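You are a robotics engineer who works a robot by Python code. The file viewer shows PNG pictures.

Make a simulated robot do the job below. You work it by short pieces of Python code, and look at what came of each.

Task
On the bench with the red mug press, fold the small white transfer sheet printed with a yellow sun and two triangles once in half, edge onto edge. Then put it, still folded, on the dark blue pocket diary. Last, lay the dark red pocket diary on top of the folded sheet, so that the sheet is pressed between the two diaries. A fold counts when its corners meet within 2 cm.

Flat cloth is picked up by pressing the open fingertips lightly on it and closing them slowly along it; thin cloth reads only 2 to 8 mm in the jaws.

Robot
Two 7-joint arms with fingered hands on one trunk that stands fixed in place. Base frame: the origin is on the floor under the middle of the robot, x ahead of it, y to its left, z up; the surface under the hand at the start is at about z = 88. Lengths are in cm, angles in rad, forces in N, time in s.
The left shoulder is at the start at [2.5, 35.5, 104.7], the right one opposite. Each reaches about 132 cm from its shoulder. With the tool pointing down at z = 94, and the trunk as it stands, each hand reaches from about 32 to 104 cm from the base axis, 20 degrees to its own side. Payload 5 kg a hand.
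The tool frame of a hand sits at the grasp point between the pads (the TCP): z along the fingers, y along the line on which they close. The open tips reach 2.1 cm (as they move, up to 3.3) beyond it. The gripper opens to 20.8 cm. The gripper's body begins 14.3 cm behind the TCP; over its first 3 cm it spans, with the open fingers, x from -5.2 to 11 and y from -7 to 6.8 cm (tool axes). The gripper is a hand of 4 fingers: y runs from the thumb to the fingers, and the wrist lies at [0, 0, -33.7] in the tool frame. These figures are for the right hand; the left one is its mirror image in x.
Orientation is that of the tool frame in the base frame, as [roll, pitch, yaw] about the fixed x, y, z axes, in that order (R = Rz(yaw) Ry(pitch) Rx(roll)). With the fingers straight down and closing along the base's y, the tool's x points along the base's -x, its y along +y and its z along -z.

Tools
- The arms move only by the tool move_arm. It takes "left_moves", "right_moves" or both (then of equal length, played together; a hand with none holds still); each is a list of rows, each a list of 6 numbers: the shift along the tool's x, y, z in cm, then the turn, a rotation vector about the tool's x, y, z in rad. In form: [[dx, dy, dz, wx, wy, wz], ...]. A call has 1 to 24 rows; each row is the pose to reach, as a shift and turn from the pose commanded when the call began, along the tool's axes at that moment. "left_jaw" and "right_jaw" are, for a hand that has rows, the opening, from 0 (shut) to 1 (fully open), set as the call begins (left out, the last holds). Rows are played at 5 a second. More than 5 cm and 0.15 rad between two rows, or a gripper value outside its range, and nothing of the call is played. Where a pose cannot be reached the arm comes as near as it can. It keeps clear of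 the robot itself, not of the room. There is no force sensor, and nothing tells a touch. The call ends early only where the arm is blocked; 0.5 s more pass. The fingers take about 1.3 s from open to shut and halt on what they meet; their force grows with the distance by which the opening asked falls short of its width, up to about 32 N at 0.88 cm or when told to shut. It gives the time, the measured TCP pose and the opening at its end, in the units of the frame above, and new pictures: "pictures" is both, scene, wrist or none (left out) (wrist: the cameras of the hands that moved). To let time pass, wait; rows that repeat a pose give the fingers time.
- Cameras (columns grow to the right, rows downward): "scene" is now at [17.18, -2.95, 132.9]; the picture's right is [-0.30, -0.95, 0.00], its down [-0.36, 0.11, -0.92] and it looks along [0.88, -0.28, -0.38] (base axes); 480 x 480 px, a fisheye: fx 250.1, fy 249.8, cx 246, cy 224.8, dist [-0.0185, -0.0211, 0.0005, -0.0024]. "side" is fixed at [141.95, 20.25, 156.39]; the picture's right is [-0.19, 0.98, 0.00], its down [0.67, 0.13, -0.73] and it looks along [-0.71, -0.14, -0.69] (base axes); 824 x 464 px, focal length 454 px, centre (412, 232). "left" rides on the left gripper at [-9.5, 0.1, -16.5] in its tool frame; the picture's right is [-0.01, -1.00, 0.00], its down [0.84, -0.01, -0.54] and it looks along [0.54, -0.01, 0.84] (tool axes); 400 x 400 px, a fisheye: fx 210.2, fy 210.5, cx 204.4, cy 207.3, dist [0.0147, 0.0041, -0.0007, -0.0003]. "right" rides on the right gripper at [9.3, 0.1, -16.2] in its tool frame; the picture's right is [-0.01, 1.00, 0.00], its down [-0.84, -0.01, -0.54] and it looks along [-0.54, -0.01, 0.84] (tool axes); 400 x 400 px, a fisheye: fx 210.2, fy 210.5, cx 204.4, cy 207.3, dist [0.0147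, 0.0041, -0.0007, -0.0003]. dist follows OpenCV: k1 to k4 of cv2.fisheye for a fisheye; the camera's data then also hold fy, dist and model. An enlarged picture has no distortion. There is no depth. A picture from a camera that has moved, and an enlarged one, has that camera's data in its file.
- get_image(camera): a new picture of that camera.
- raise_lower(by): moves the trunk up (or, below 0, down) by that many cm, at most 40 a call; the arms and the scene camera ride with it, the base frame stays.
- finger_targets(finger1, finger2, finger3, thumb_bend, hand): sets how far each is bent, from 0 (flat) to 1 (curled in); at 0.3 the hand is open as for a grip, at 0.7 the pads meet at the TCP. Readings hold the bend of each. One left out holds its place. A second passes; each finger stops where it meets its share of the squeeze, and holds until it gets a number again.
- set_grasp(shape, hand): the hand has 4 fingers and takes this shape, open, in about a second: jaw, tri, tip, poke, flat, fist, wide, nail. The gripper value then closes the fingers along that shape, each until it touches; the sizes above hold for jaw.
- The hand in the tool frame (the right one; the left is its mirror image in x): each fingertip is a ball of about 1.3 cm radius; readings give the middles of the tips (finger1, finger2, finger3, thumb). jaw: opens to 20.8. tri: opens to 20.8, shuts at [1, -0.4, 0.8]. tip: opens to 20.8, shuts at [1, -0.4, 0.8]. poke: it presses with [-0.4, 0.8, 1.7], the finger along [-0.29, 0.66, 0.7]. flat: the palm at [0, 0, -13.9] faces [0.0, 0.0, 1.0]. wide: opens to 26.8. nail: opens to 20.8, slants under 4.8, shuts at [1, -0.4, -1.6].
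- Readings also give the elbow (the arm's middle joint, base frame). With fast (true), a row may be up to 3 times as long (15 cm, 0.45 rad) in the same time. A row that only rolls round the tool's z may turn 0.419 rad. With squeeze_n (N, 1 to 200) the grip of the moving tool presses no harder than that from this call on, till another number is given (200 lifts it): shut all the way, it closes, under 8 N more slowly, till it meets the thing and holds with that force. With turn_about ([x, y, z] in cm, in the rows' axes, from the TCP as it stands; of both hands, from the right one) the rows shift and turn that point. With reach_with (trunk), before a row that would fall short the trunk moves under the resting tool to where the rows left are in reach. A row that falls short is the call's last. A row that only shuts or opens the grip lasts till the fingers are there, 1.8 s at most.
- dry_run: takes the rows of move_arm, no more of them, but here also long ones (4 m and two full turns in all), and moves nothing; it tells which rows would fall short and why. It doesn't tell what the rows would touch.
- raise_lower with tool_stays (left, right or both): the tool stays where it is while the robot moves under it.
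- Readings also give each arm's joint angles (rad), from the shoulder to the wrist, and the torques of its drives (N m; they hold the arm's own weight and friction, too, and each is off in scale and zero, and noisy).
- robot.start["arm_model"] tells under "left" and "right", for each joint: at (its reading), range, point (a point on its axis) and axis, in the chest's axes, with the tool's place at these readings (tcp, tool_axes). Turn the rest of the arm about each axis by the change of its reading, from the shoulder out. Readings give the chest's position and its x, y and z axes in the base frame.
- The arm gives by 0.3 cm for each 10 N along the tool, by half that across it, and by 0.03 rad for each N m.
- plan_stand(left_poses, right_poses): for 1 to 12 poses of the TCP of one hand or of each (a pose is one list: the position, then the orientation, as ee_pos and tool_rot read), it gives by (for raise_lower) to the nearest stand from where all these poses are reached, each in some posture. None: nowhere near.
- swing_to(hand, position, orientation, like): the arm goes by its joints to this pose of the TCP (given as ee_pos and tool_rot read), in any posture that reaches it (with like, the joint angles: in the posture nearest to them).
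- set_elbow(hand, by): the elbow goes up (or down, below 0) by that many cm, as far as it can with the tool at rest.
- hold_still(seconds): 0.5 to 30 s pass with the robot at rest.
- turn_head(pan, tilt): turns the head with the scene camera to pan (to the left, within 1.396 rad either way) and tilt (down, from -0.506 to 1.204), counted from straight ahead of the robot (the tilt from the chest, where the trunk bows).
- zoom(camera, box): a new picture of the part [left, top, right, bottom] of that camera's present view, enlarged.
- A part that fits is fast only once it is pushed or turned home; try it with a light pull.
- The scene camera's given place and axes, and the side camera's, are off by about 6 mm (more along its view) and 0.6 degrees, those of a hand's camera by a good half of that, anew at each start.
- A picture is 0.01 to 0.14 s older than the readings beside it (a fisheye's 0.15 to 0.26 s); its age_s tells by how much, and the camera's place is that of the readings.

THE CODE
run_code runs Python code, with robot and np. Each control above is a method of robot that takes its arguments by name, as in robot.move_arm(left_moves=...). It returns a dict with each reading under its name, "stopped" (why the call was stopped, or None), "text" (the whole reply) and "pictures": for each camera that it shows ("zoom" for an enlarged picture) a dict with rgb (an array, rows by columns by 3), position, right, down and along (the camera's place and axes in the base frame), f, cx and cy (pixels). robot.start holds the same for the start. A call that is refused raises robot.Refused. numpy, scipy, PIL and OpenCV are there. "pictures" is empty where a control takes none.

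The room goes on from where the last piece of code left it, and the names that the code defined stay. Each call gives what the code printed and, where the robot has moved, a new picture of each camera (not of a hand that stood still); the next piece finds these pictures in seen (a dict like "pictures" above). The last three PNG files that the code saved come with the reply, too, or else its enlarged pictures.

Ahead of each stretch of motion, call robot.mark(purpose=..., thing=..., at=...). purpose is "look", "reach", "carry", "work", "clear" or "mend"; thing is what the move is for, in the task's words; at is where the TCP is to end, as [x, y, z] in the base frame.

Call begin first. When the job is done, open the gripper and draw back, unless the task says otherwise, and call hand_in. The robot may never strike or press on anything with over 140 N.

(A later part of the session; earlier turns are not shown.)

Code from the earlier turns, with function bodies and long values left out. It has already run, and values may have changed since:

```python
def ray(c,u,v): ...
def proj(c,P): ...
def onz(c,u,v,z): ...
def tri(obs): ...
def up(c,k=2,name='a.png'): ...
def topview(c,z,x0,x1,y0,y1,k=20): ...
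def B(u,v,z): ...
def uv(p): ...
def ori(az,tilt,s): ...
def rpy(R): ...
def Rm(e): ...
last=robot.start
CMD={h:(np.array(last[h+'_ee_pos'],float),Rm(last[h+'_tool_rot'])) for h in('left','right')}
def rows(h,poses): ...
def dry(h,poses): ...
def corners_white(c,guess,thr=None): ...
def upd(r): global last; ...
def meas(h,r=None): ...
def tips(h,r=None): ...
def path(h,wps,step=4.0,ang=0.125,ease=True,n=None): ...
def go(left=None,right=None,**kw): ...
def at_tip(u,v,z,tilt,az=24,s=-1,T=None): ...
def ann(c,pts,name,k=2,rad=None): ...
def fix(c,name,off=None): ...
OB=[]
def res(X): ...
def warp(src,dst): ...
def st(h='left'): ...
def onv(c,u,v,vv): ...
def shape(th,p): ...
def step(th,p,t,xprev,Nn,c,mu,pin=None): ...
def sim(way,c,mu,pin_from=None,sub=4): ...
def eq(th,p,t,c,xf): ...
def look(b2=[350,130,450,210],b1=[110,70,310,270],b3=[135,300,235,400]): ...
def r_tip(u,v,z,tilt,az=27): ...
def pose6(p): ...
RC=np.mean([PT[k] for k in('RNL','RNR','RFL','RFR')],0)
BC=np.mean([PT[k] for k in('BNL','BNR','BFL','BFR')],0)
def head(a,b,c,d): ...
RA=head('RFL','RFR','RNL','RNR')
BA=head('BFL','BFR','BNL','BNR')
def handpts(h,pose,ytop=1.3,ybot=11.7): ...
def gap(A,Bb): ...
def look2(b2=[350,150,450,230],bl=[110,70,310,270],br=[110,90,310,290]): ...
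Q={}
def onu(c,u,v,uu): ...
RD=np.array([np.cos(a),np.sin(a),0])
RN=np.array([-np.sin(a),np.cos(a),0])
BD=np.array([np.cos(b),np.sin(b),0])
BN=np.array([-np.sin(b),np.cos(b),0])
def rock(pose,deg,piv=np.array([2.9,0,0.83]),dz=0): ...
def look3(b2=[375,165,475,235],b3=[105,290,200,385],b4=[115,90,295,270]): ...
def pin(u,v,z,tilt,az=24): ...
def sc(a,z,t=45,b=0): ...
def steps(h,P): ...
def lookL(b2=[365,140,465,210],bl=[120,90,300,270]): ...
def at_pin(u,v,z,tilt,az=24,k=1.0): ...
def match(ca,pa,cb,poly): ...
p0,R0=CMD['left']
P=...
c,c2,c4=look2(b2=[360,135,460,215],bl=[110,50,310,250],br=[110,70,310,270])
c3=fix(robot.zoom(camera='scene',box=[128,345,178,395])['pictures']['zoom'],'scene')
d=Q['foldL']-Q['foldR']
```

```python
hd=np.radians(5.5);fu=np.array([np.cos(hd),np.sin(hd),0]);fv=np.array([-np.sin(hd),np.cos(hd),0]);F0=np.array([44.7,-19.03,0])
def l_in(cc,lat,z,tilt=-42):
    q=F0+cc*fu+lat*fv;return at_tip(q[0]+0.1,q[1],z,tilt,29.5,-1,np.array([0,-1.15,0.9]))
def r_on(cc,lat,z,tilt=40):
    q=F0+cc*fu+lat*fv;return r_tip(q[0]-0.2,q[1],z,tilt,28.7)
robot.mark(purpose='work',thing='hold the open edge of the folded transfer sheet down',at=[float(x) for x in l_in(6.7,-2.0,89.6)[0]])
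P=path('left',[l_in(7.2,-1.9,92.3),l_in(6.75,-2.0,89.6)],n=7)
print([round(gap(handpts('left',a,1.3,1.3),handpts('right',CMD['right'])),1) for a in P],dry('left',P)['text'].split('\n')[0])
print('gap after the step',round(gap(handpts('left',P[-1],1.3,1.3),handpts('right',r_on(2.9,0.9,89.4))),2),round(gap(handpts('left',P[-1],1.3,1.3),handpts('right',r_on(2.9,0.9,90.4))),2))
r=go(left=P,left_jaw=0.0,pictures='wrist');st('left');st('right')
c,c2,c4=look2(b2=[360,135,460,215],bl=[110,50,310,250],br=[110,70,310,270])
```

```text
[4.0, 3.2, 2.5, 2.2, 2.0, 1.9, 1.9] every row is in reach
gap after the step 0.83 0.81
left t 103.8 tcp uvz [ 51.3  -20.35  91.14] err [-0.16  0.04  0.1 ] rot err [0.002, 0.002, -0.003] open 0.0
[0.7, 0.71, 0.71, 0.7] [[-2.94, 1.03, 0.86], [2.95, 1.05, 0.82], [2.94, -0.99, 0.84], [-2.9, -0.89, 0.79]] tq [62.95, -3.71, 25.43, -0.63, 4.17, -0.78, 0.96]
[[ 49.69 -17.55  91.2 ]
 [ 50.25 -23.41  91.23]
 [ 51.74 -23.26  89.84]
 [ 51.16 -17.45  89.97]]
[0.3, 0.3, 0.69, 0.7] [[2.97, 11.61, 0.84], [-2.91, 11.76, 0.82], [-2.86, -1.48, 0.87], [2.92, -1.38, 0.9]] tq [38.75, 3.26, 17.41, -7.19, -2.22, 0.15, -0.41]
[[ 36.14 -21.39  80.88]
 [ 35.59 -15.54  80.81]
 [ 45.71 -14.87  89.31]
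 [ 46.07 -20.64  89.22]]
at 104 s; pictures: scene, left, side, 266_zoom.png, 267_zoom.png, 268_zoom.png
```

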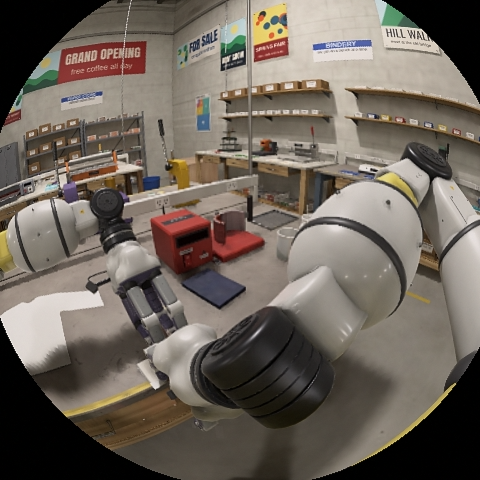

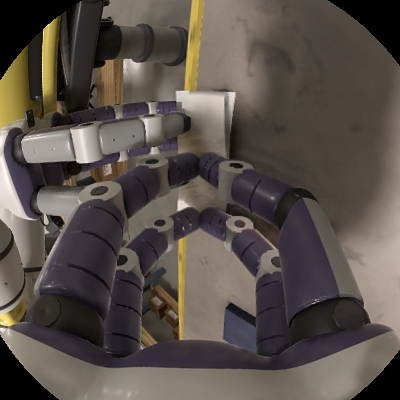

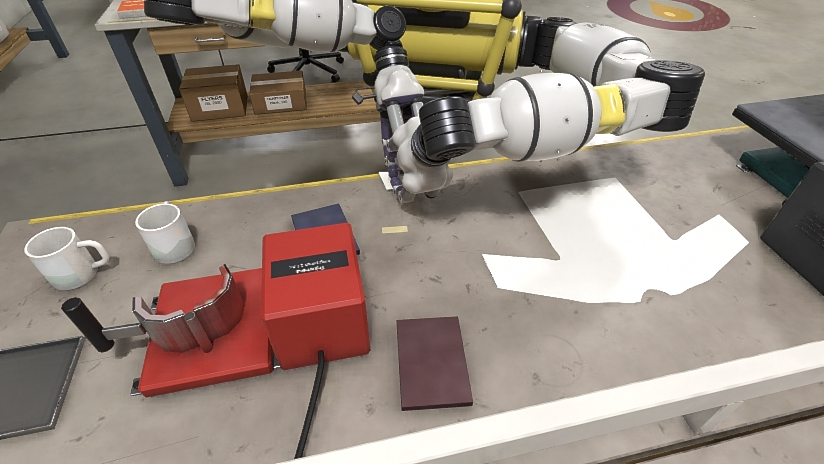

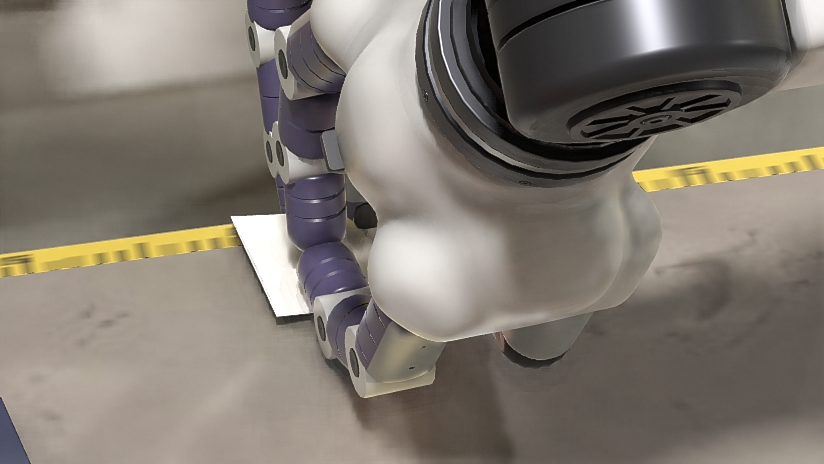

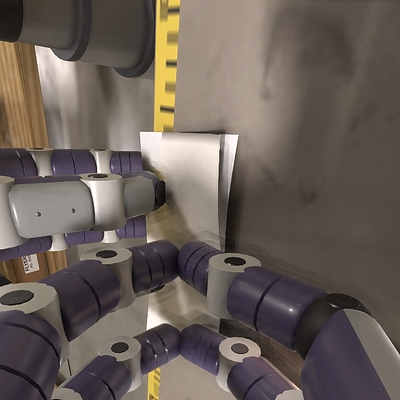

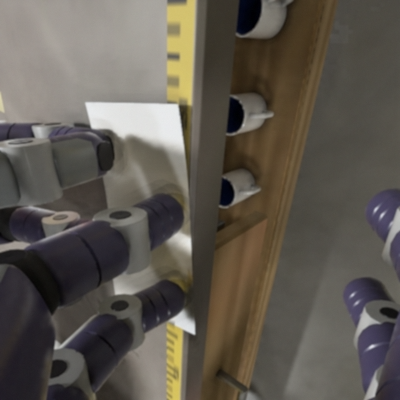

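```python
robot.mark(purpose='reach',thing='fold of the folded transfer sheet',at=[float(x) for x in r_on(2.9,0.9,89.3)[0]])
Lh=l_in(6.75,-2.0,89.35)
PR=[CMD['right'],CMD['right'],r_on(1.4,1.3,89.8),r_on(1.7,1.2,90.3),r_on(2.5,1.0,90.4),r_on(2.95,0.9,90.0),r_on(2.95,0.9,89.55),r_on(2.95,0.9,89.3)]
t=robot.dry_run(left_moves=rows('left',[Lh]*8),right_moves=rows('right',PR))['text'];print(t.split('\n')[0])
if t.startswith('every'):
    r=go(left=[Lh]*8,right=PR,pictures='wrist');st('left');st('right')
    c,c2,c4=look2(b2=[360,135,460,215],bl=[110,50,310,250],br=[110,70,310,270])
```

```text
every row is in reach
left t 106.5 tcp uvz [ 51.37 -20.36  90.99] err [-0.09  0.03  0.2 ] rot err [0.002, -0.0, -0.001] open 0.0
right t 106.5 tcp uvz [ 46.01 -18.07  89.19] err [ 0.16 -0.1   0.11] rot err [0.004, -0.005, 0.003] open 11.49
[0.7, 0.71, 0.71, 0.7] [[-2.94, 1.03, 0.86], [2.95, 1.05, 0.82], [2.94, -0.99, 0.84], [-2.9, -0.89, 0.79]] tq [62.98, -4.54, 26.99, -0.39, 4.24, -0.69, 0.96]
[[ 49.75 -17.56  91.04]
 [ 50.32 -23.43  91.08]
 [ 51.82 -23.27  89.7 ]
 [ 51.23 -17.46  89.81]]
[0.3, 0.3, 0.7, 0.7] [[2.97, 11.61, 0.84], [-2.91, 11.76, 0.82], [-2.86, -1.48, 0.87], [2.85, -1.35, 0.83]] tq [41.03, 4.62, 18.66, -6.51, -2.57, 0.36, -0.37]
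[[ 37.99 -21.73  81.03]
 [ 37.36 -15.88  80.95]
 [ 47.45 -15.08  89.49]
 [ 47.81 -20.78  89.43]]
at 107 s; pictures: scene, right, side, 272_zoom.png, 273_zoom.png, 274_zoom.png
```

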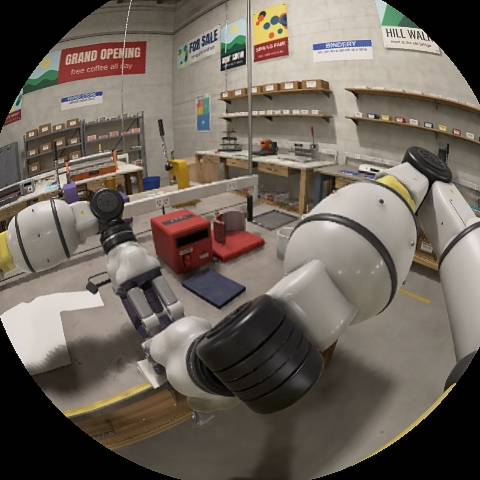

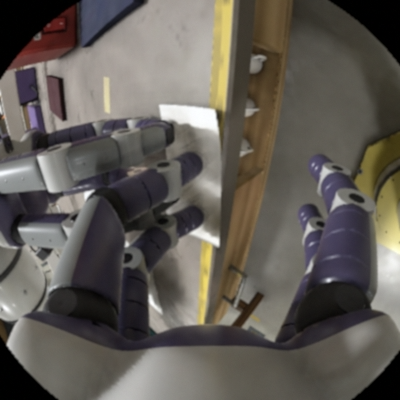

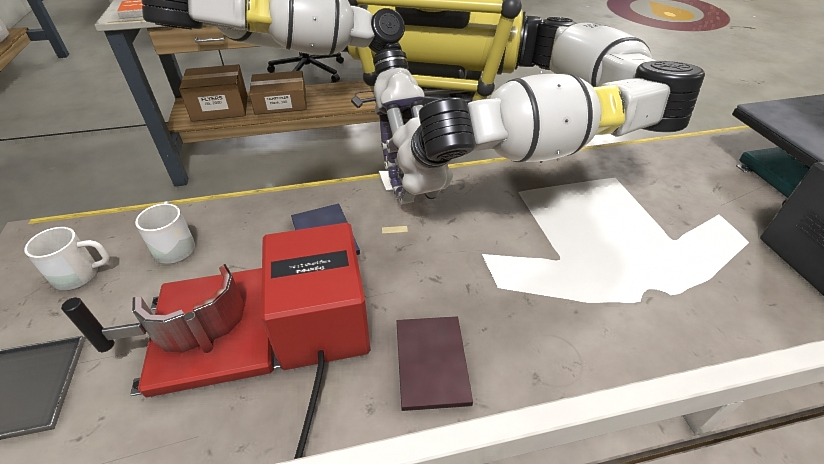

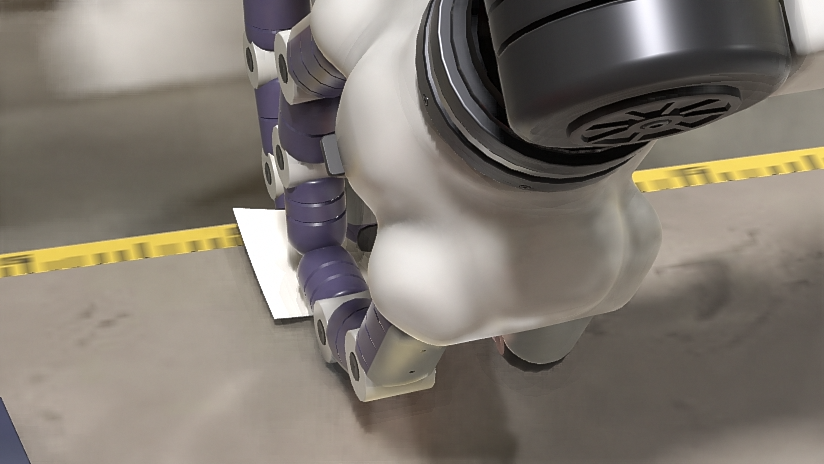

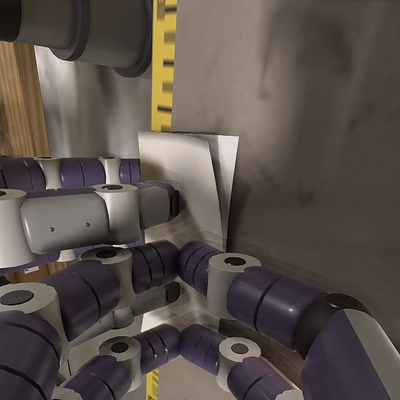

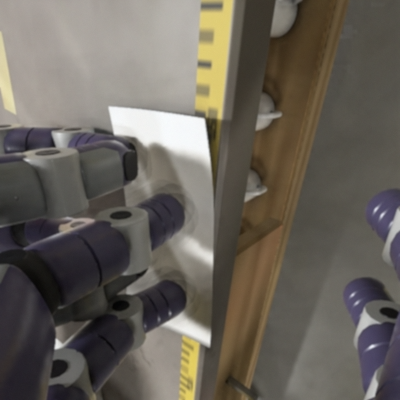

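```python
p0,R0=CMD['left']
PL=[(p0+B(*d),R0) for d in [(0.05,0,0.6),(0.5,0.05,1.8),(1.8,0.3,3.4),(3.6,0.8,5),(5.5,1.6,6.3),(7.2,2.6,7.3),(8.5,3.5,8),(9.2,4,8.3)]]
a=r_on(2.95,0.9,89.2)
PR=[a,a,a]+[r_tip(u,-17.9,89.2,40,az) for u,az in[(47.1,28.2),(46.5,27.2),(45.9,26.1),(45.4,25.3),(45.25,25)]]
robot.mark(purpose='work',thing='slide the folded transfer sheet to overhang the bench edge',at=[float(x) for x in PR[-1][0]])
t=robot.dry_run(left_moves=rows('left',PL),right_moves=rows('right',PR))['text'];print(t.split('\n')[0])
if t.startswith('every'):
    r=go(left=PL,right=PR,pictures='wrist');st('right')
    c,c2,c4=look2(b2=[360,135,460,215],bl=[130,70,290,230],br=[110,70,310,270])
```

```text
every row is in reach
left t 109.5 tcp uvz [ 60.49 -16.44  99.15] err [-0.16 -0.04  0.06] rot err [0.001, 0.0, -0.0] open 0.0
right t 109.5 tcp uvz [ 43.85 -17.91  89.11] err [0.11 0.01 0.13] rot err [0.007, -0.008, 0.002] open 11.56
[0.3, 0.3, 0.69, 0.7] [[2.97, 11.61, 0.84], [-2.91, 11.76, 0.82], [-2.92, -1.54, 0.89], [2.94, -1.4, 0.87]] tq [39.2, 3.2, 16.62, -6.48, -1.5, 0.29, -0.48]
[[ 35.64 -21.02  80.91]
 [ 35.39 -15.14  80.84]
 [ 45.54 -14.96  89.45]
 [ 45.53 -20.82  89.35]]
at 110 s; pictures: scene, right, left, side, 278_zoom.png, 279_zoom.png, 280_zoom.png
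```

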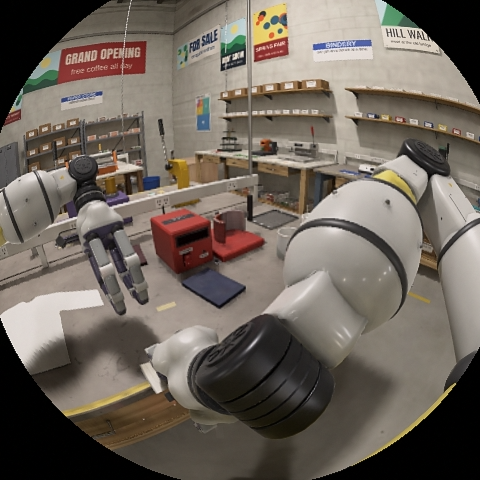

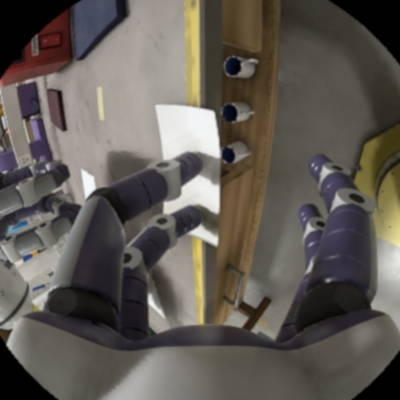

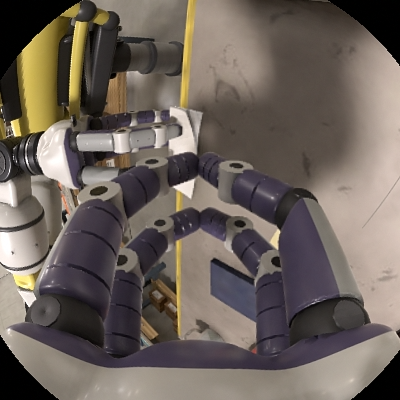

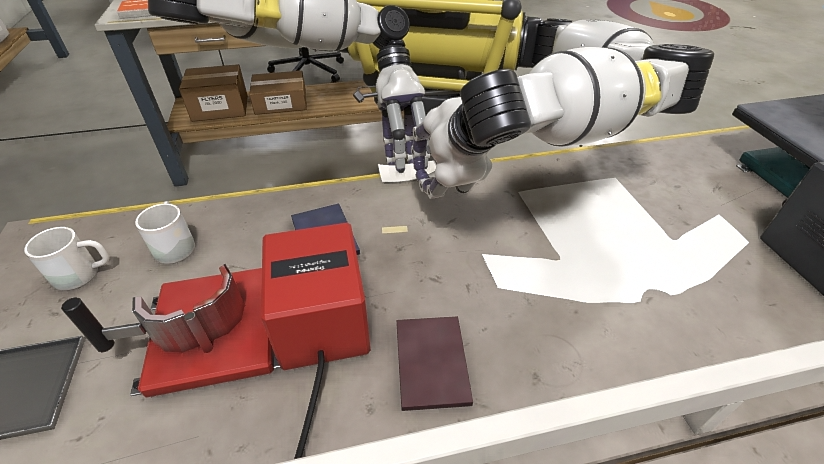

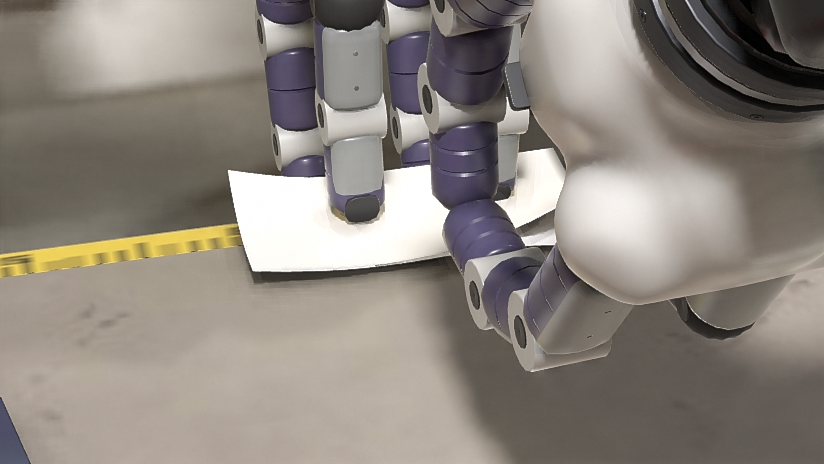

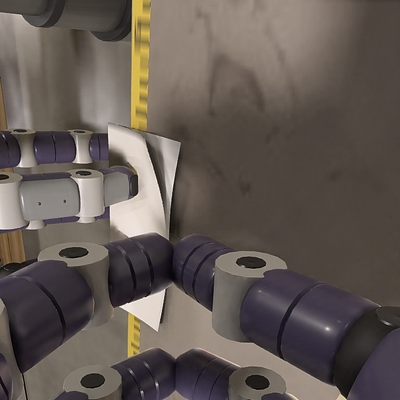

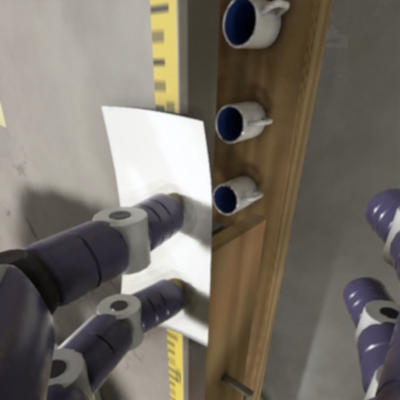

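```python
for k,o in dict(foldR=[(c4,203,121),(c,228,170)],openR=[(c4,102,106),(c,253,270)],foldL=[(c2,108,124),(c4,207,346)]).items():
    p,e=tri(o);Q[k]=uv(p);print(k,uv(p),e)
fm=(Q['foldR']+Q['foldL'])/2;print(fm)
if 42.0<fm[0]<43.1:
    robot.mark(purpose='reach',thing='pinch the fold of the folded transfer sheet',at=[float(x) for x in r_tip(45.1,-17.9,89.4,40,25)[0]])
    r=go(right=[r_tip(45.1,-17.9,89.38,40,25)]);st('right')
    r=upd(robot.finger_targets(finger1=0.72,finger2=0.72,hand='right'));st('right')
    c,c2,c4=look2(b2=[360,135,460,215],bl=[130,70,290,230],br=[110,70,310,270])
```

```text
foldR [ 42.64 -25.94  89.34] [0.13, 0.13]
openR [ 49.92 -26.11  89.27] [0.14, 0.14]
foldL [ 42.77 -11.3   88.12] [0.2, 0.2]
[ 42.7  -18.62  88.73]
right t 110.7 tcp uvz [ 43.59 -18.    89.2 ] err [-0.   -0.07  0.04] rot err [0.003, -0.002, 0.003] open 11.5
[0.3, 0.3, 0.69, 0.7] [[2.97, 11.61, 0.84], [-2.91, 11.76, 0.82], [-2.87, -1.41, 0.88], [2.93, -1.39, 0.8]] tq [39.37, 4.63, 18.42, -7.67, -2.59, 0.4, -0.39]
[[ 35.33 -21.12  81.06]
 [ 35.08 -15.25  80.99]
 [ 45.17 -15.09  89.44]
 [ 45.23 -20.89  89.48]]
[0.5, 0.49, 0.69, 0.7] [[2.86, 6.18, 1.73], [-2.93, 6.33, 1.84], [-2.87, -1.41, 0.88], [2.93, -1.39, 0.8]] tq [39.8, 4.12, 18.56, -7.29, -2.63, 0.4, -0.4]
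[[ 40.04 -20.91  83.88]
 [ 39.88 -15.12  83.71]
 [ 45.17 -15.08  89.44]
 [ 45.22 -20.88  89.48]]
at 113 s; pictures: scene, right, side, 284_zoom.png, 285_zoom.png, 286_zoom.png
```

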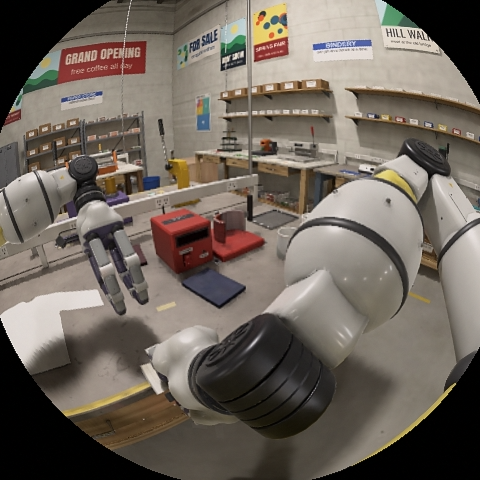

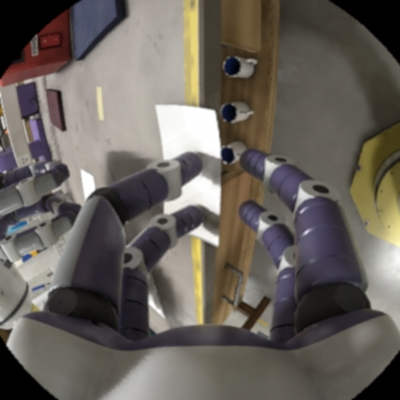

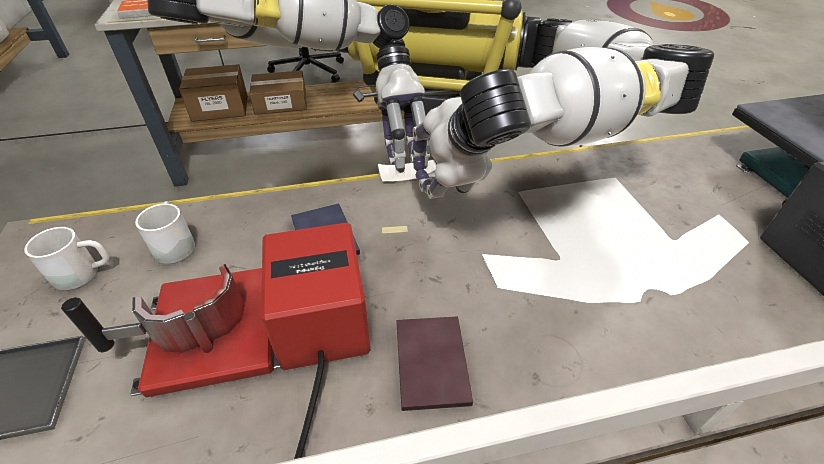

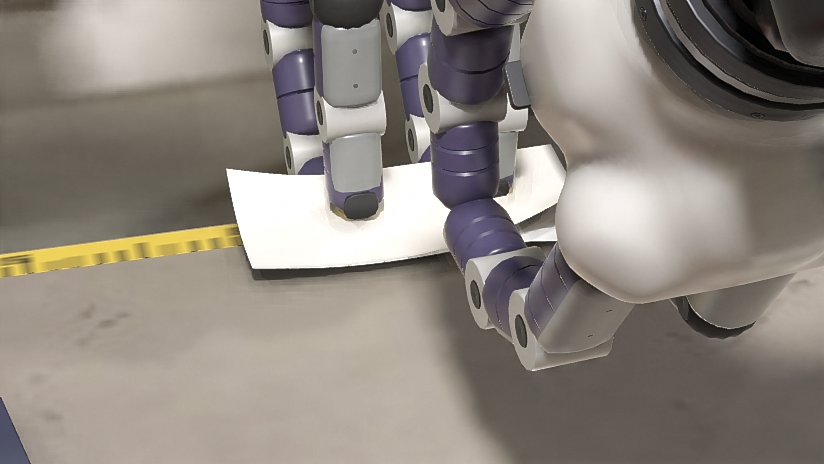

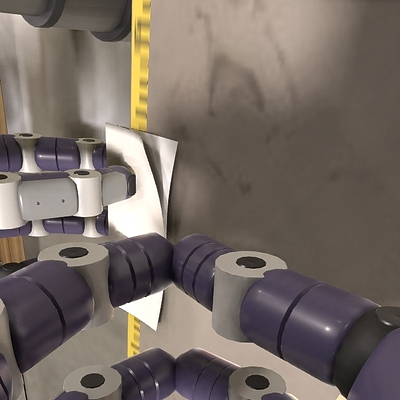

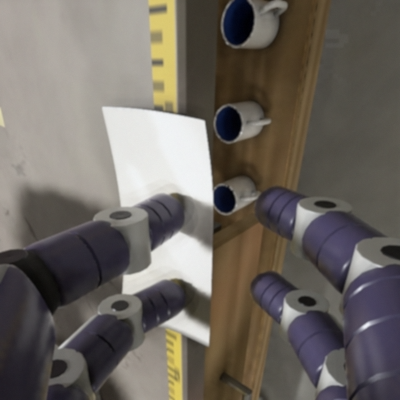

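```python
r=upd(robot.hold_still(seconds=1.2));st('right');print(r['right_opening'])
c,c2,c4=look2(b2=[360,135,460,215],bl=[130,70,290,230],br=[110,70,310,270])
```

```text
[0.7, 0.7, 0.69, 0.69] [[2.89, 1.29, 0.79], [-2.91, 1.32, 0.82], [-2.92, -1.57, 0.93], [2.87, -1.59, 0.91]] tq [37.48, 3.11, 15.37, -5.78, -1.03, -0.2, -0.33]
[[ 43.32 -20.77  87.96]
 [ 43.2  -14.97  87.91]
 [ 45.46 -14.91  89.72]
 [ 45.58 -20.7   89.75]]
1.33
at 116 s; pictures: scene, right, side, 289_zoom.png, 290_zoom.png, 291_zoom.png
```

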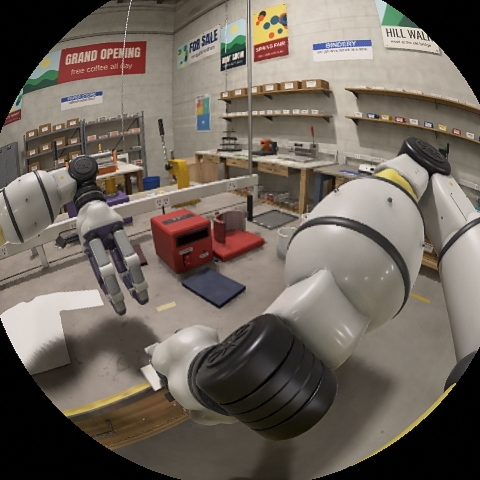

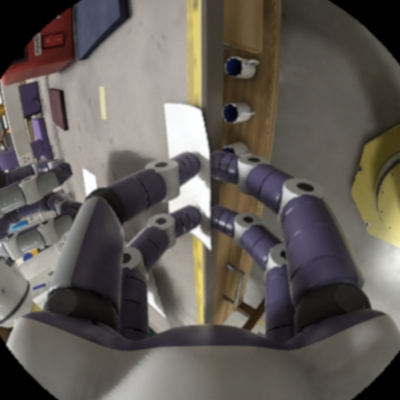

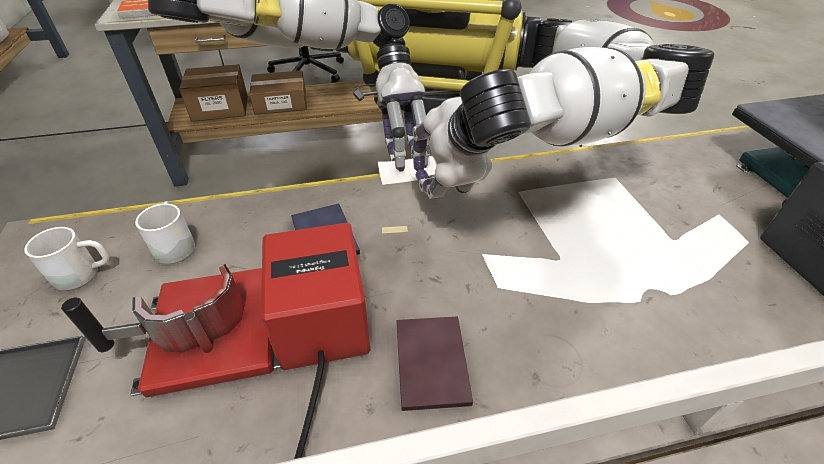

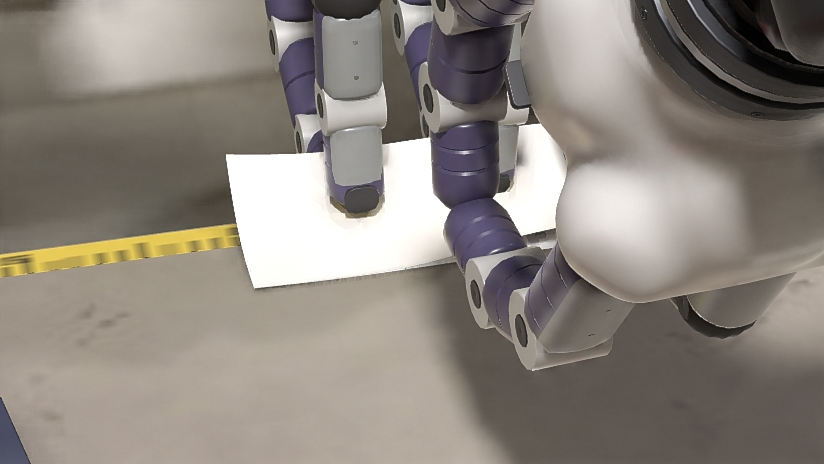

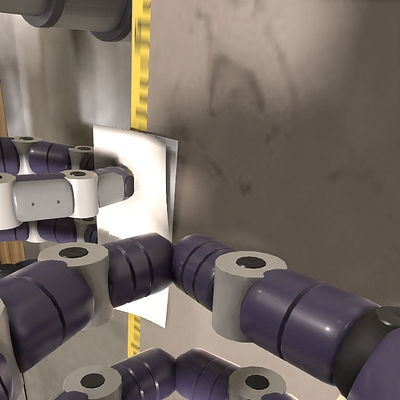

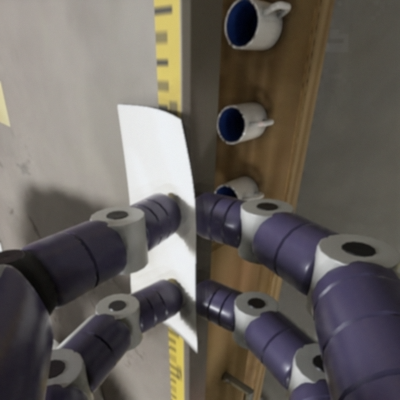

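```python
PINR=np.array([0.8,-0.14,0.86])
def rp(p,tilt,az): 
    R=ori(az,tilt,-1);return (np.array(p,float)-R@PINR,R)
def D(d,n,z): 
    p=BC+d*BD+n*BN;p[2]=z;return p
print(uv(CMD['right'][0]+CMD['right'][1]@PINR))
robot.mark(purpose='carry',thing='folded transfer sheet onto the dark blue pocket diary',at=[float(x) for x in rp(D(-0.3,-5.85,90.65),38,BA+90)[0]])
P=path('right',[rp(B(44.5,-18.7,90.5),40,25),rp(B(45.6,-19.2,93.5),40,27),rp(B(47.5,-21,96),40,33)],n=6)
print(dry('right',P)['text'].split('\n')[0])
r=go(right=P,pictures='wrist');st('right')
c,c2,c4=look2(b2=[350,125,450,205],bl=[120,70,280,230],br=[110,70,310,270])
```

```text
[ 44.26 -18.71  88.59]
every row is in reach
right t 118.2 tcp uvz [ 46.75 -20.39  96.48] err [ 0.03 -0.07 -0.09] rot err [-0.0, 0.0, -0.0] open 1.09
[0.71, 0.71, 0.69, 0.7] [[2.87, 1.03, 0.73], [-2.92, 1.1, 0.71], [-2.98, -1.47, 0.97], [2.87, -1.59, 0.91]] tq [42.33, 1.44, 21.55, -11.0, -3.32, -0.54, -0.43]
[[ 46.88 -23.27  95.26]
 [ 45.91 -17.56  95.23]
 [ 48.01 -17.17  96.68]
 [ 48.98 -22.94  96.8 ]]
at 119 s; pictures: scene, right, side, 295_zoom.png, 296_zoom.png, 297_zoom.png
```

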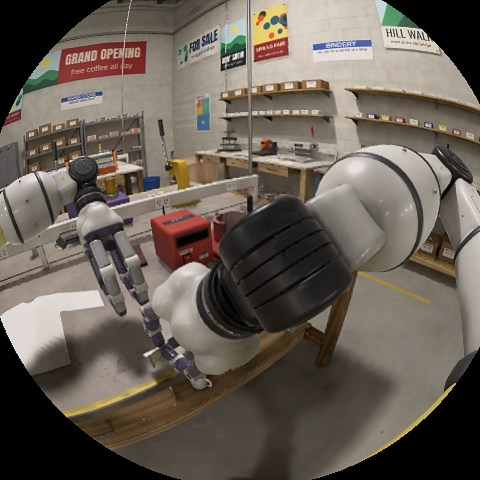

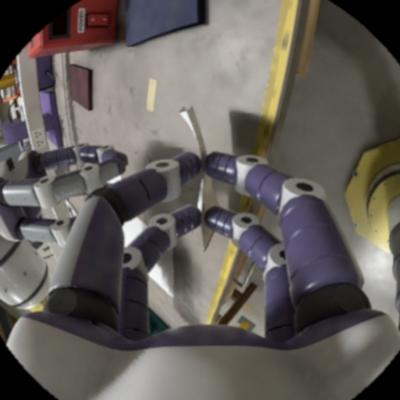

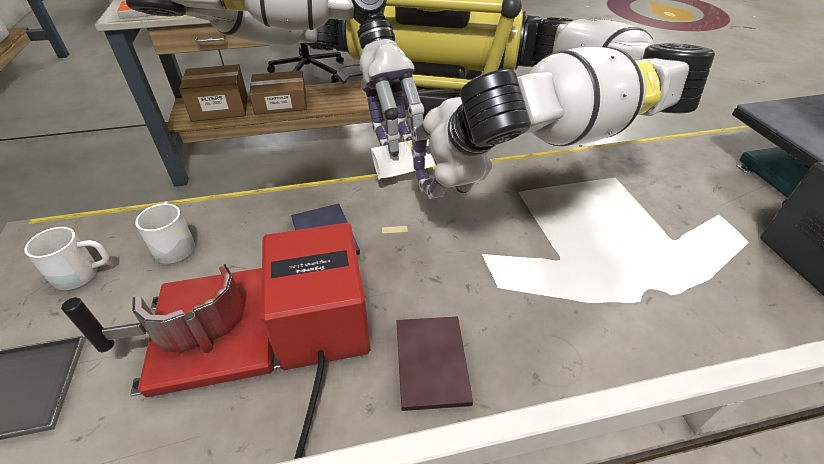

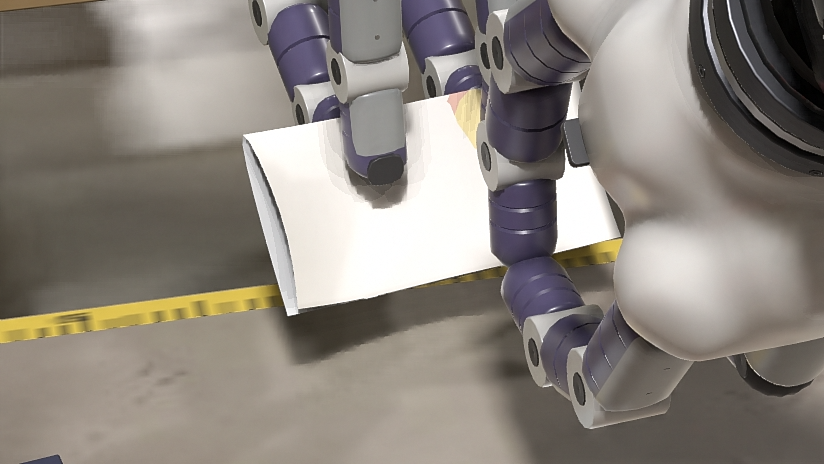

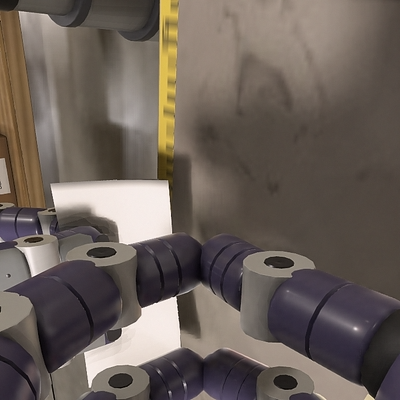

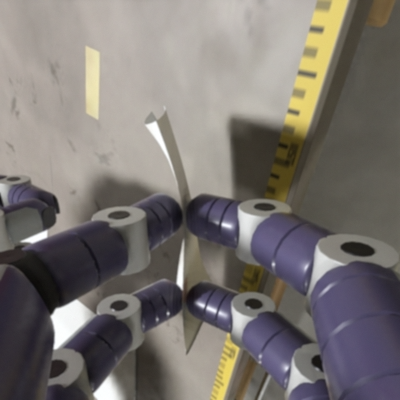

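```python
pR,RR=meas('right')
for k,o in dict(foldR=[(c,243,134),(c4,144,122)],topR=[(c,298,307),(c4,152,111)],botR=[(c,287,316),(c4,164,106)],foldL=[(c2,50,184),(c4,186,354)]).items():
    p,e=tri(o);print(k,uv(p),e,'tool',RR.T@(p-pR))
o,d=ray(c2,168,180);o=RR.T@(o-pR);d=RR.T@d;print('openL tool',o+d*(-6.6-o[0])/d[0])
# mug from earlier right-hand view + side view
def boxpts(h,pose):
    p,R=pose;sx=1 if h=='right' else -1;pts=[]
    for x in np.linspace(-5.6,5.6,5):
        for y in np.linspace(-7.4,7.4,5):
            for z in np.linspace(-22.1,-14,4): pts.append([x,y,z])
    for a in np.linspace(0,6.28,12):
        pts+=[[5*np.cos(a),5*np.sin(a),-26],[8*np.cos(a),8*np.sin(a),-30],[8*np.cos(a),8*np.sin(a),-36]]
    for x in(7.5,11):
        for y in(-1.7,1.7):
            for z in(-14.5,-19): pts.append([sx*x,y,z])
    return np.array([uv(q) for q in np.array(pts)@R.T+p])
def clear(h,pose):
    q=boxpts(h,pose)
    dm=np.hypot(np.maximum(np.hypot(q[:,0]-62.9,q[:,1]+72.3)-4.4,0),np.maximum(q[:,2]-98.4,0)).min()
    lo=np.array([78.1,-51.3,88]);hi=np.array([96.5,-36.4,103.2]);dp=np.linalg.norm(np.maximum(np.maximum(lo-q,q-hi),0),axis=1).min()
    return round(dm,1),round(dp,1)
AZB=BA+90
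for t in(35,38,42,45): print(t,clear('right',rp(D(-0.3,-5.85,90.65),t,AZB)),clear('right',rp(D(-0.3,-8.5,90.65),t,AZB)),clear('right',rp(D(-0.3,-4,90.65),t,AZB)))
PR=path('right',[rp(B(56,-32,99),40,72),rp(D(-0.3,-3.4,97),40,AZB-8),rp(D(-0.3,-3.3,95.3),40,AZB)],ang=0.125)
pl=RC-8.5*RD;pl[2]=94
PLs=path('left',[(B(70,-14,104),ori(24,-25,-1)),(B(84,-21,101),ori(RA+2,-3,-1)),(pl,ori(RA,0,-1))],n=len(PR)-2);PL=PLs+[PLs[-1]]*2
print(len(PR),steps('right',PR),steps('left',PL),[clear('right',p) for p in PR][-8:],[clear('left',p)[1] for p in PL])
print([round(gap(handpts('left',a,11.7,11.7),handpts('right',b,1.3,1.3)),1) for a,b in zip(PL,PR)])
print(robot.dry_run(left_moves=rows('left',PL),right_moves=rows('right',PR))['text'])
```

```text
foldR [ 48.85 -28.2   98.48] [0.21, 0.21] tool [ 8.04 -1.94 -0.98]
topR [ 53.59 -27.15  93.19] [0.1, 0.1] tool [ 7.75 -2.26  6.18]
botR [ 53.19 -27.52  92.53] [0.14, 0.14] tool [ 8.05 -1.48  6.4 ]
foldL [ 45.36 -13.88  97.3 ] [0.05, 0.05] tool [-6.64 -0.25 -0.86]
openL tool [-6.6  -1.13  6.57]
35 (np.float64(4.2), np.float64(2.4)) (np.float64(2.4), np.float64(4.7)) (np.float64(5.8), np.float64(1.7))
38 (np.float64(3.3), np.float64(2.9)) (np.float64(1.5), np.float64(5.3)) (np.float64(4.8), np.float64(1.6))
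42 (np.float64(2.3), np.float64(3.6)) (np.float64(0.3), np.float64(6.1)) (np.float64(3.3), np.float64(2.0))
45 (np.float64(1.2), np.float64(4.2)) (np.float64(0.0), np.float64(6.7)) (np.float64(2.3), np.float64(2.5))
15 (np.float64(3.41), 0.118) (np.float64(3.55), 0.095) [(np.float64(20.0), np.float64(17.9)), (np.float64(16.1), np.float64(14.9)), (np.float64(13.0), np.float64(12.0)), (np.float64(11.1), np.float64(9.9)), (np.float64(10.0), np.float64(8.4)), (np.float64(9.1), np.float64(6.9)), (np.float64(8.2), np.float64(5.2)), (np.float64(7.6), np.float64(4.2))] [np.float64(16.6), np.float64(18.0), np.float64(19.5), np.float64(19.8), np.float64(19.0), np.float64(18.0), np.float64(16.8), np.float64(15.6), np.float64(14.3), np.float64(12.4), np.float64(9.8), np.float64(7.6), np.float64(6.6), np.float64(6.6), np.float64(6.6)]
[2.8, 3.9, 6.3, 8.2, 9.5, 11.0, 12.5, 13.8, 15.3, 16.6, 17.7, 18.4, 18.6, 18.3, 18.2]
every row is in reach
left fingertips at the last pose, as now bent (base frame): [[91.6, 16.2, 93.2], [93.2, 10.6, 93.3], [95.2, 11.2, 93.3], [93.5, 16.7, 93.3]]
right fingertips at the last pose, as now bent (base frame): [[80.4, -14.1, 94.6], [75.6, -17.4, 94.6], [74.4, -15.6, 96.1], [79.2, -12.4, 96.1]]
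at 121 s; pictures: scene, side
```

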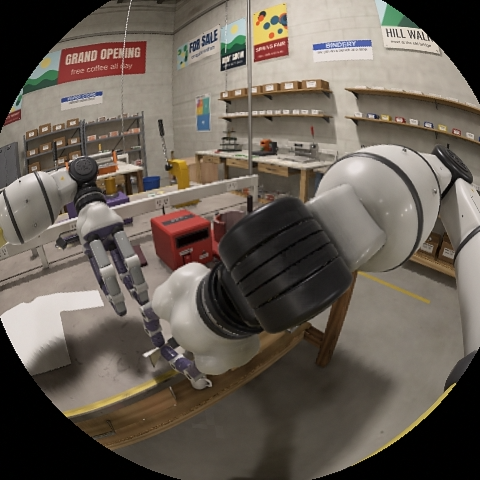

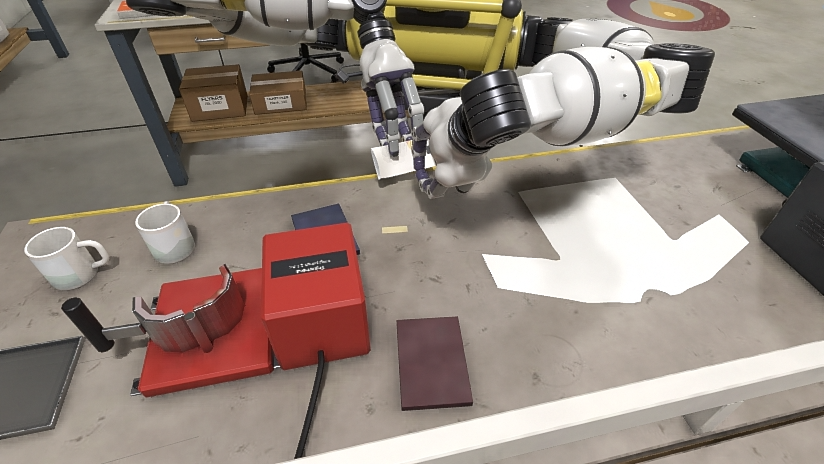

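```python
r=go(left=PL,right=PR,left_jaw=1.0,pictures='wrist');st('right');st('left');print(r['right_joint angles'],r['left_joint angles'])
c3=fix(robot.zoom(camera='scene',box=[165,235,265,335])['pictures']['zoom'],'scene')
c2=fix(robot.zoom(camera='left',box=[150,70,370,290])['pictures']['zoom'],'left')
c4=fix(robot.zoom(camera='right',box=[100,70,300,270])['pictures']['zoom'],'right')
```

```text
left t 126.4 tcp uvz [ 90.81 -25.59  94.05] err [-0.24 -0.18  0.05] rot err [-0.003, -0.0, 0.002] open 20.79
right t 126.4 tcp uvz [ 64.81 -45.81  95.92] err [ 0.23 -0.11  0.05] rot err [0.003, 0.001, 0.006] open 1.09
[0.71, 0.71, 0.69, 0.7] [[2.91, 1.13, 0.57], [-3.0, 1.03, 0.56], [-2.98, -1.47, 0.97], [2.87, -1.59, 0.91]] tq [70.98, 1.86, 23.04, 2.87, 3.44, -0.63, -0.47]
[[ 67.76 -45.81  94.76]
 [ 61.92 -46.73  94.82]
 [ 61.58 -44.59  96.12]
 [ 67.34 -43.55  96.25]]
[0.3, 0.3, 0.3, 0.3] [[-2.9, 11.65, 0.92], [2.95, 11.56, 0.9], [2.87, -11.68, 0.89], [-2.96, -11.76, 0.78]] tq [76.82, -1.16, 10.52, -4.87, 0.86, -0.71, 0.89]
[[ 79.72 -21.    93.13]
 [ 78.94 -26.8   93.17]
 [101.94 -30.15  93.16]
 [102.88 -24.4   93.25]]
[1.667, 0.461, -1.33, 1.031, -0.932, 1.787, -1.405] [1.901, 0.019, -1.815, 0.531, -1.206, 1.723, 0.771]
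at 126 s; pictures: scene, right, left, side, 302_zoom.png, 303_zoom.png, 304_zoom.png
```

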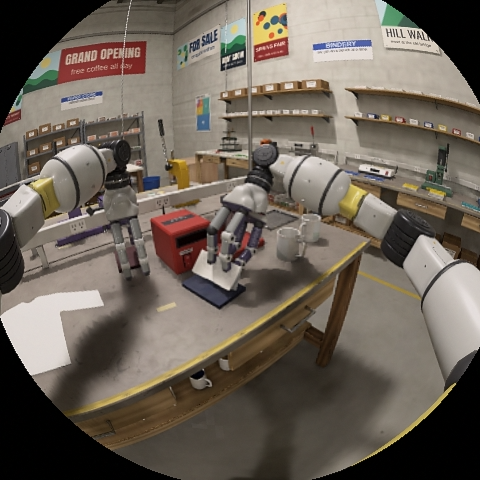

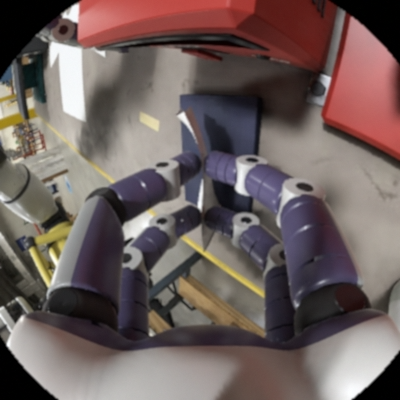

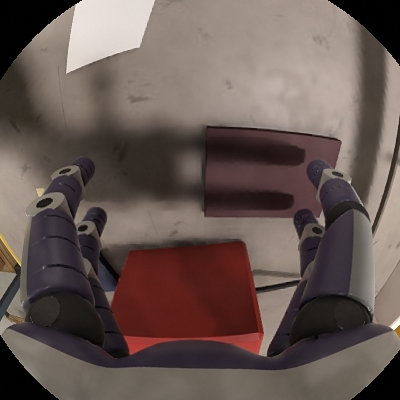

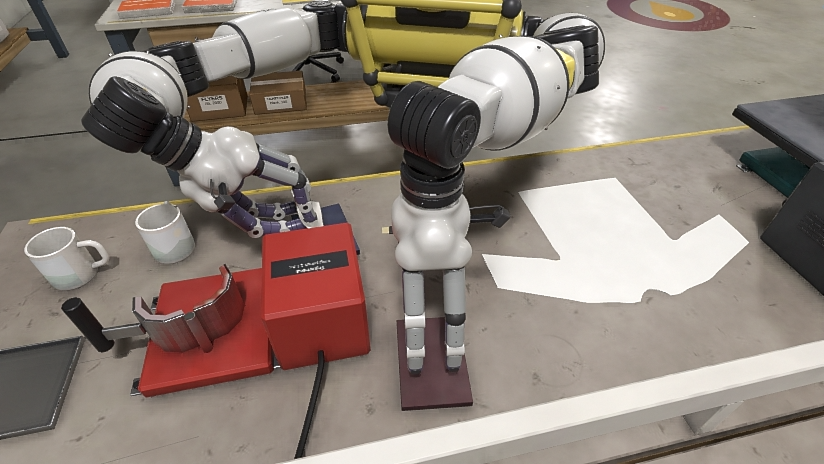

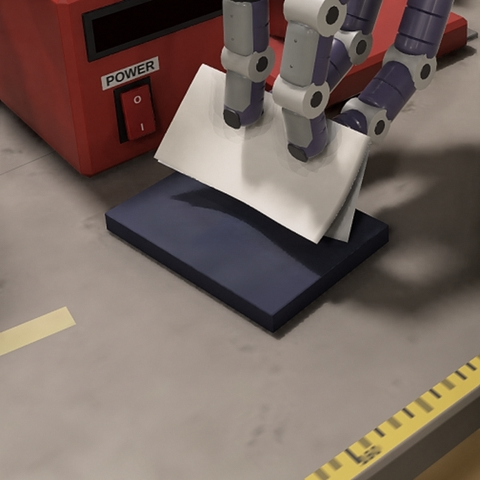

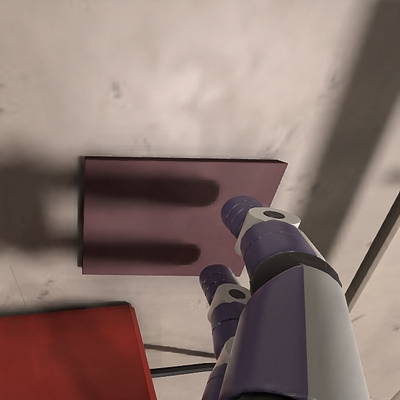

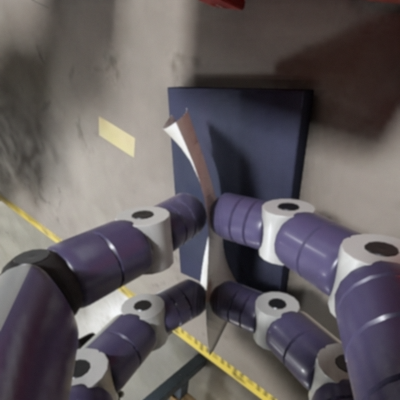

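```python
def dn(p): q=p-BC;return np.array([q@BD,q@BN,p[2]])
def old(k): return [(fix(o[1],o[0]),o[3],o[4]) for o in OB if o[2]==k]
for k,o in dict(BFL=[(c4,168,87),(c3,105,211)],BFR=[(c4,305,90)],BNL=[(c3,273,317)],BNR=[(c3,389,224)]).items():
    p,e=tri(o+old(k));print(k,dn(p),e,[dn(onz(*x,89.5)) for x in o])
for k,o in dict(RNL=[(c2,84,159)],RFL=[(c2,287,163)],RNR=[(c2,82,274)]).items():
    p,e=tri(o+old(k));q=p-RC;print(k,[round(q@RD,2),round(q@RN,2),round(p[2],2)],e,[(round((onz(*x,89.39)-RC)@RD,2),round((onz(*x,89.39)-RC)@RN,2)) for x in o])
pR,RR=meas('right')
for k,o in dict(foldFar=[(c3,203,64),(c4,163,126)],topFar=[(c3,153,158),(c4,173,115)],foldNear=[(c3,369,137),(c4,208,356)]).items():
    p,e=tri(o);print(k,dn(p),e,'tool',RR.T@(p-pR))
print('tips',[dn(B(*t)) for t in tips('right')])
print('press front',dn(B(78.2,-37,88)),dn(B(78.2,-51,88)),'switch',dn(B(77.6,-39.8,92)),dn(B(77.6,-42.2,92)))
```

```text
BFL [ 8.05  5.45 89.5 ] [0.16, 0.17, 0.16, 0.04, 0.06, 0.15] [array([ 7.91,  5.36, 89.5 ]), array([ 8.31,  5.33, 89.5 ])]
BFR [ 7.95 -5.55 89.47] [0.05, 0.06, 0.05] [array([ 7.94, -5.62, 89.5 ])]
BNL [-8.01  5.47 89.26] [0.17, 0.68, 0.22, 0.21, 0.15, 0.19] [array([-8.02,  5.5 , 89.5 ])]
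BNR [-8.02 -5.32 89.68] [0.12, 0.11, 0.53, 0.22, 0.06, 0.16] [array([-7.78, -5.67, 89.5 ])]
RNL [np.float64(-8.04), np.float64(5.43), np.float64(89.35)] [0.01, 0.08, 0.09] [(np.float64(-8.04), np.float64(5.43))]
RFL [np.float64(8.03), np.float64(5.52), np.float64(89.48)] [0.08, 0.1, 0.03] [(np.float64(8.15), np.float64(5.43))]
RNR [np.float64(-8.0), np.float64(-5.53), np.float64(89.4)] [0.13, 0.1, 0.04] [(np.float64(-7.97), np.float64(-5.69))]
foldFar [ 6.78 -2.96 97.88] [0.03, 0.03] tool [ 7.67 -2.1  -0.79]
topFar [ 6.64  1.96 92.63] [0.17, 0.17] tool [ 7.57 -2.47  6.4 ]
foldNear [-7.46 -4.39 96.86] [0.16, 0.16] tool [-6.57 -0.42 -0.88]
tips [array([ 2.03, -4.58, 94.76]), array([-3.88, -4.55, 94.82]), array([-3.88, -2.38, 96.12]), array([ 1.97, -2.29, 96.25])]
press front [13.75  2.43 88.  ] [ 11.49 -11.39  88.  ] switch [12.7  -0.24 92.  ] [12.32 -2.6  92.  ]
at 126 s; pictures: none, as the robot has not moved
```

```python
tqL=np.array(last['left_joint torques'])
PR=path('right',[rp(D(-0.4,-3.3,93.9),40,AZB),rp(D(-0.45,-4.2,92.9),40,AZB),rp(D(-0.5,-5.15,91.8),39,AZB),rp(D(-0.5,-5.85,90.95),38,AZB),rp(D(-0.5,-5.9,90.6),38,AZB)],n=10)
def lr(off,z,lat=0.15,az=None): 
    p=RC-off*RD+lat*RN;p[2]=z;return (p,ori(RA if az is None else az,0,-1))
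PL=path('left',[lr(8.3,91.2)],n=10)
t=robot.dry_run(left_moves=rows('left',PL),right_moves=rows('right',PR))['text'];print(t.split('\n')[0])
r=go(left=PL,right=PR,pictures='wrist');st('right');st('left');print(np.array(last['left_joint torques'])-tqL,[dn(B(*t)) for t in tips('right')])
c3=fix(robot.zoom(camera='scene',box=[170,245,260,335])['pictures']['zoom'],'scene')
c=fix(robot.zoom(camera='side',box=[250,170,390,260])['pictures']['zoom'],'side')
c4=fix(robot.zoom(camera='right',box=[90,70,290,270])['pictures']['zoom'],'right')
```

```text
every row is in reach
left t 128.9 tcp uvz [ 91.22 -25.39  91.43] err [-0.05 -0.1   0.23] rot err [-0.002, -0.002, -0.001] open 20.79
right t 128.9 tcp uvz [ 64.88 -48.29  91.4 ] err [ 0.08 -0.01  0.21] rot err [0.003, -0.002, 0.006] open 1.15
[0.71, 0.71, 0.69, 0.7] [[2.92, 1.09, 0.64], [-2.91, 1.02, 0.63], [-2.91, -1.6, 0.92], [2.87, -1.59, 0.91]] tq [67.57, 1.18, 21.78, 4.53, 2.64, -0.34, -0.2]
[[ 67.84 -48.26  90.23]
 [ 62.08 -49.19  90.27]
 [ 61.7  -46.98  91.65]
 [ 67.4  -46.03  91.67]]
[0.3, 0.3, 0.3, 0.3] [[-2.9, 11.65, 0.92], [2.95, 11.56, 0.9], [2.84, -11.72, 0.81], [-2.96, -11.76, 0.78]] tq [74.7, -1.96, 11.39, -5.37, 0.79, -0.74, 0.83]
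[[ 80.14 -20.77  90.49]
 [ 79.35 -26.57  90.52]
 [102.38 -29.96  90.64]
 [103.29 -24.23  90.66]]
[-2.12 -0.8   0.87 -0.5  -0.07 -0.03 -0.06] [array([ 1.7 , -7.01, 90.23]), array([-4.13, -7.  , 90.27]), array([-4.14, -4.76, 91.65]), array([ 1.64, -4.74, 91.67])]
at 129 s; pictures: scene, right, left, side, 308_zoom.png, 309_zoom.png, 310_zoom.png
```

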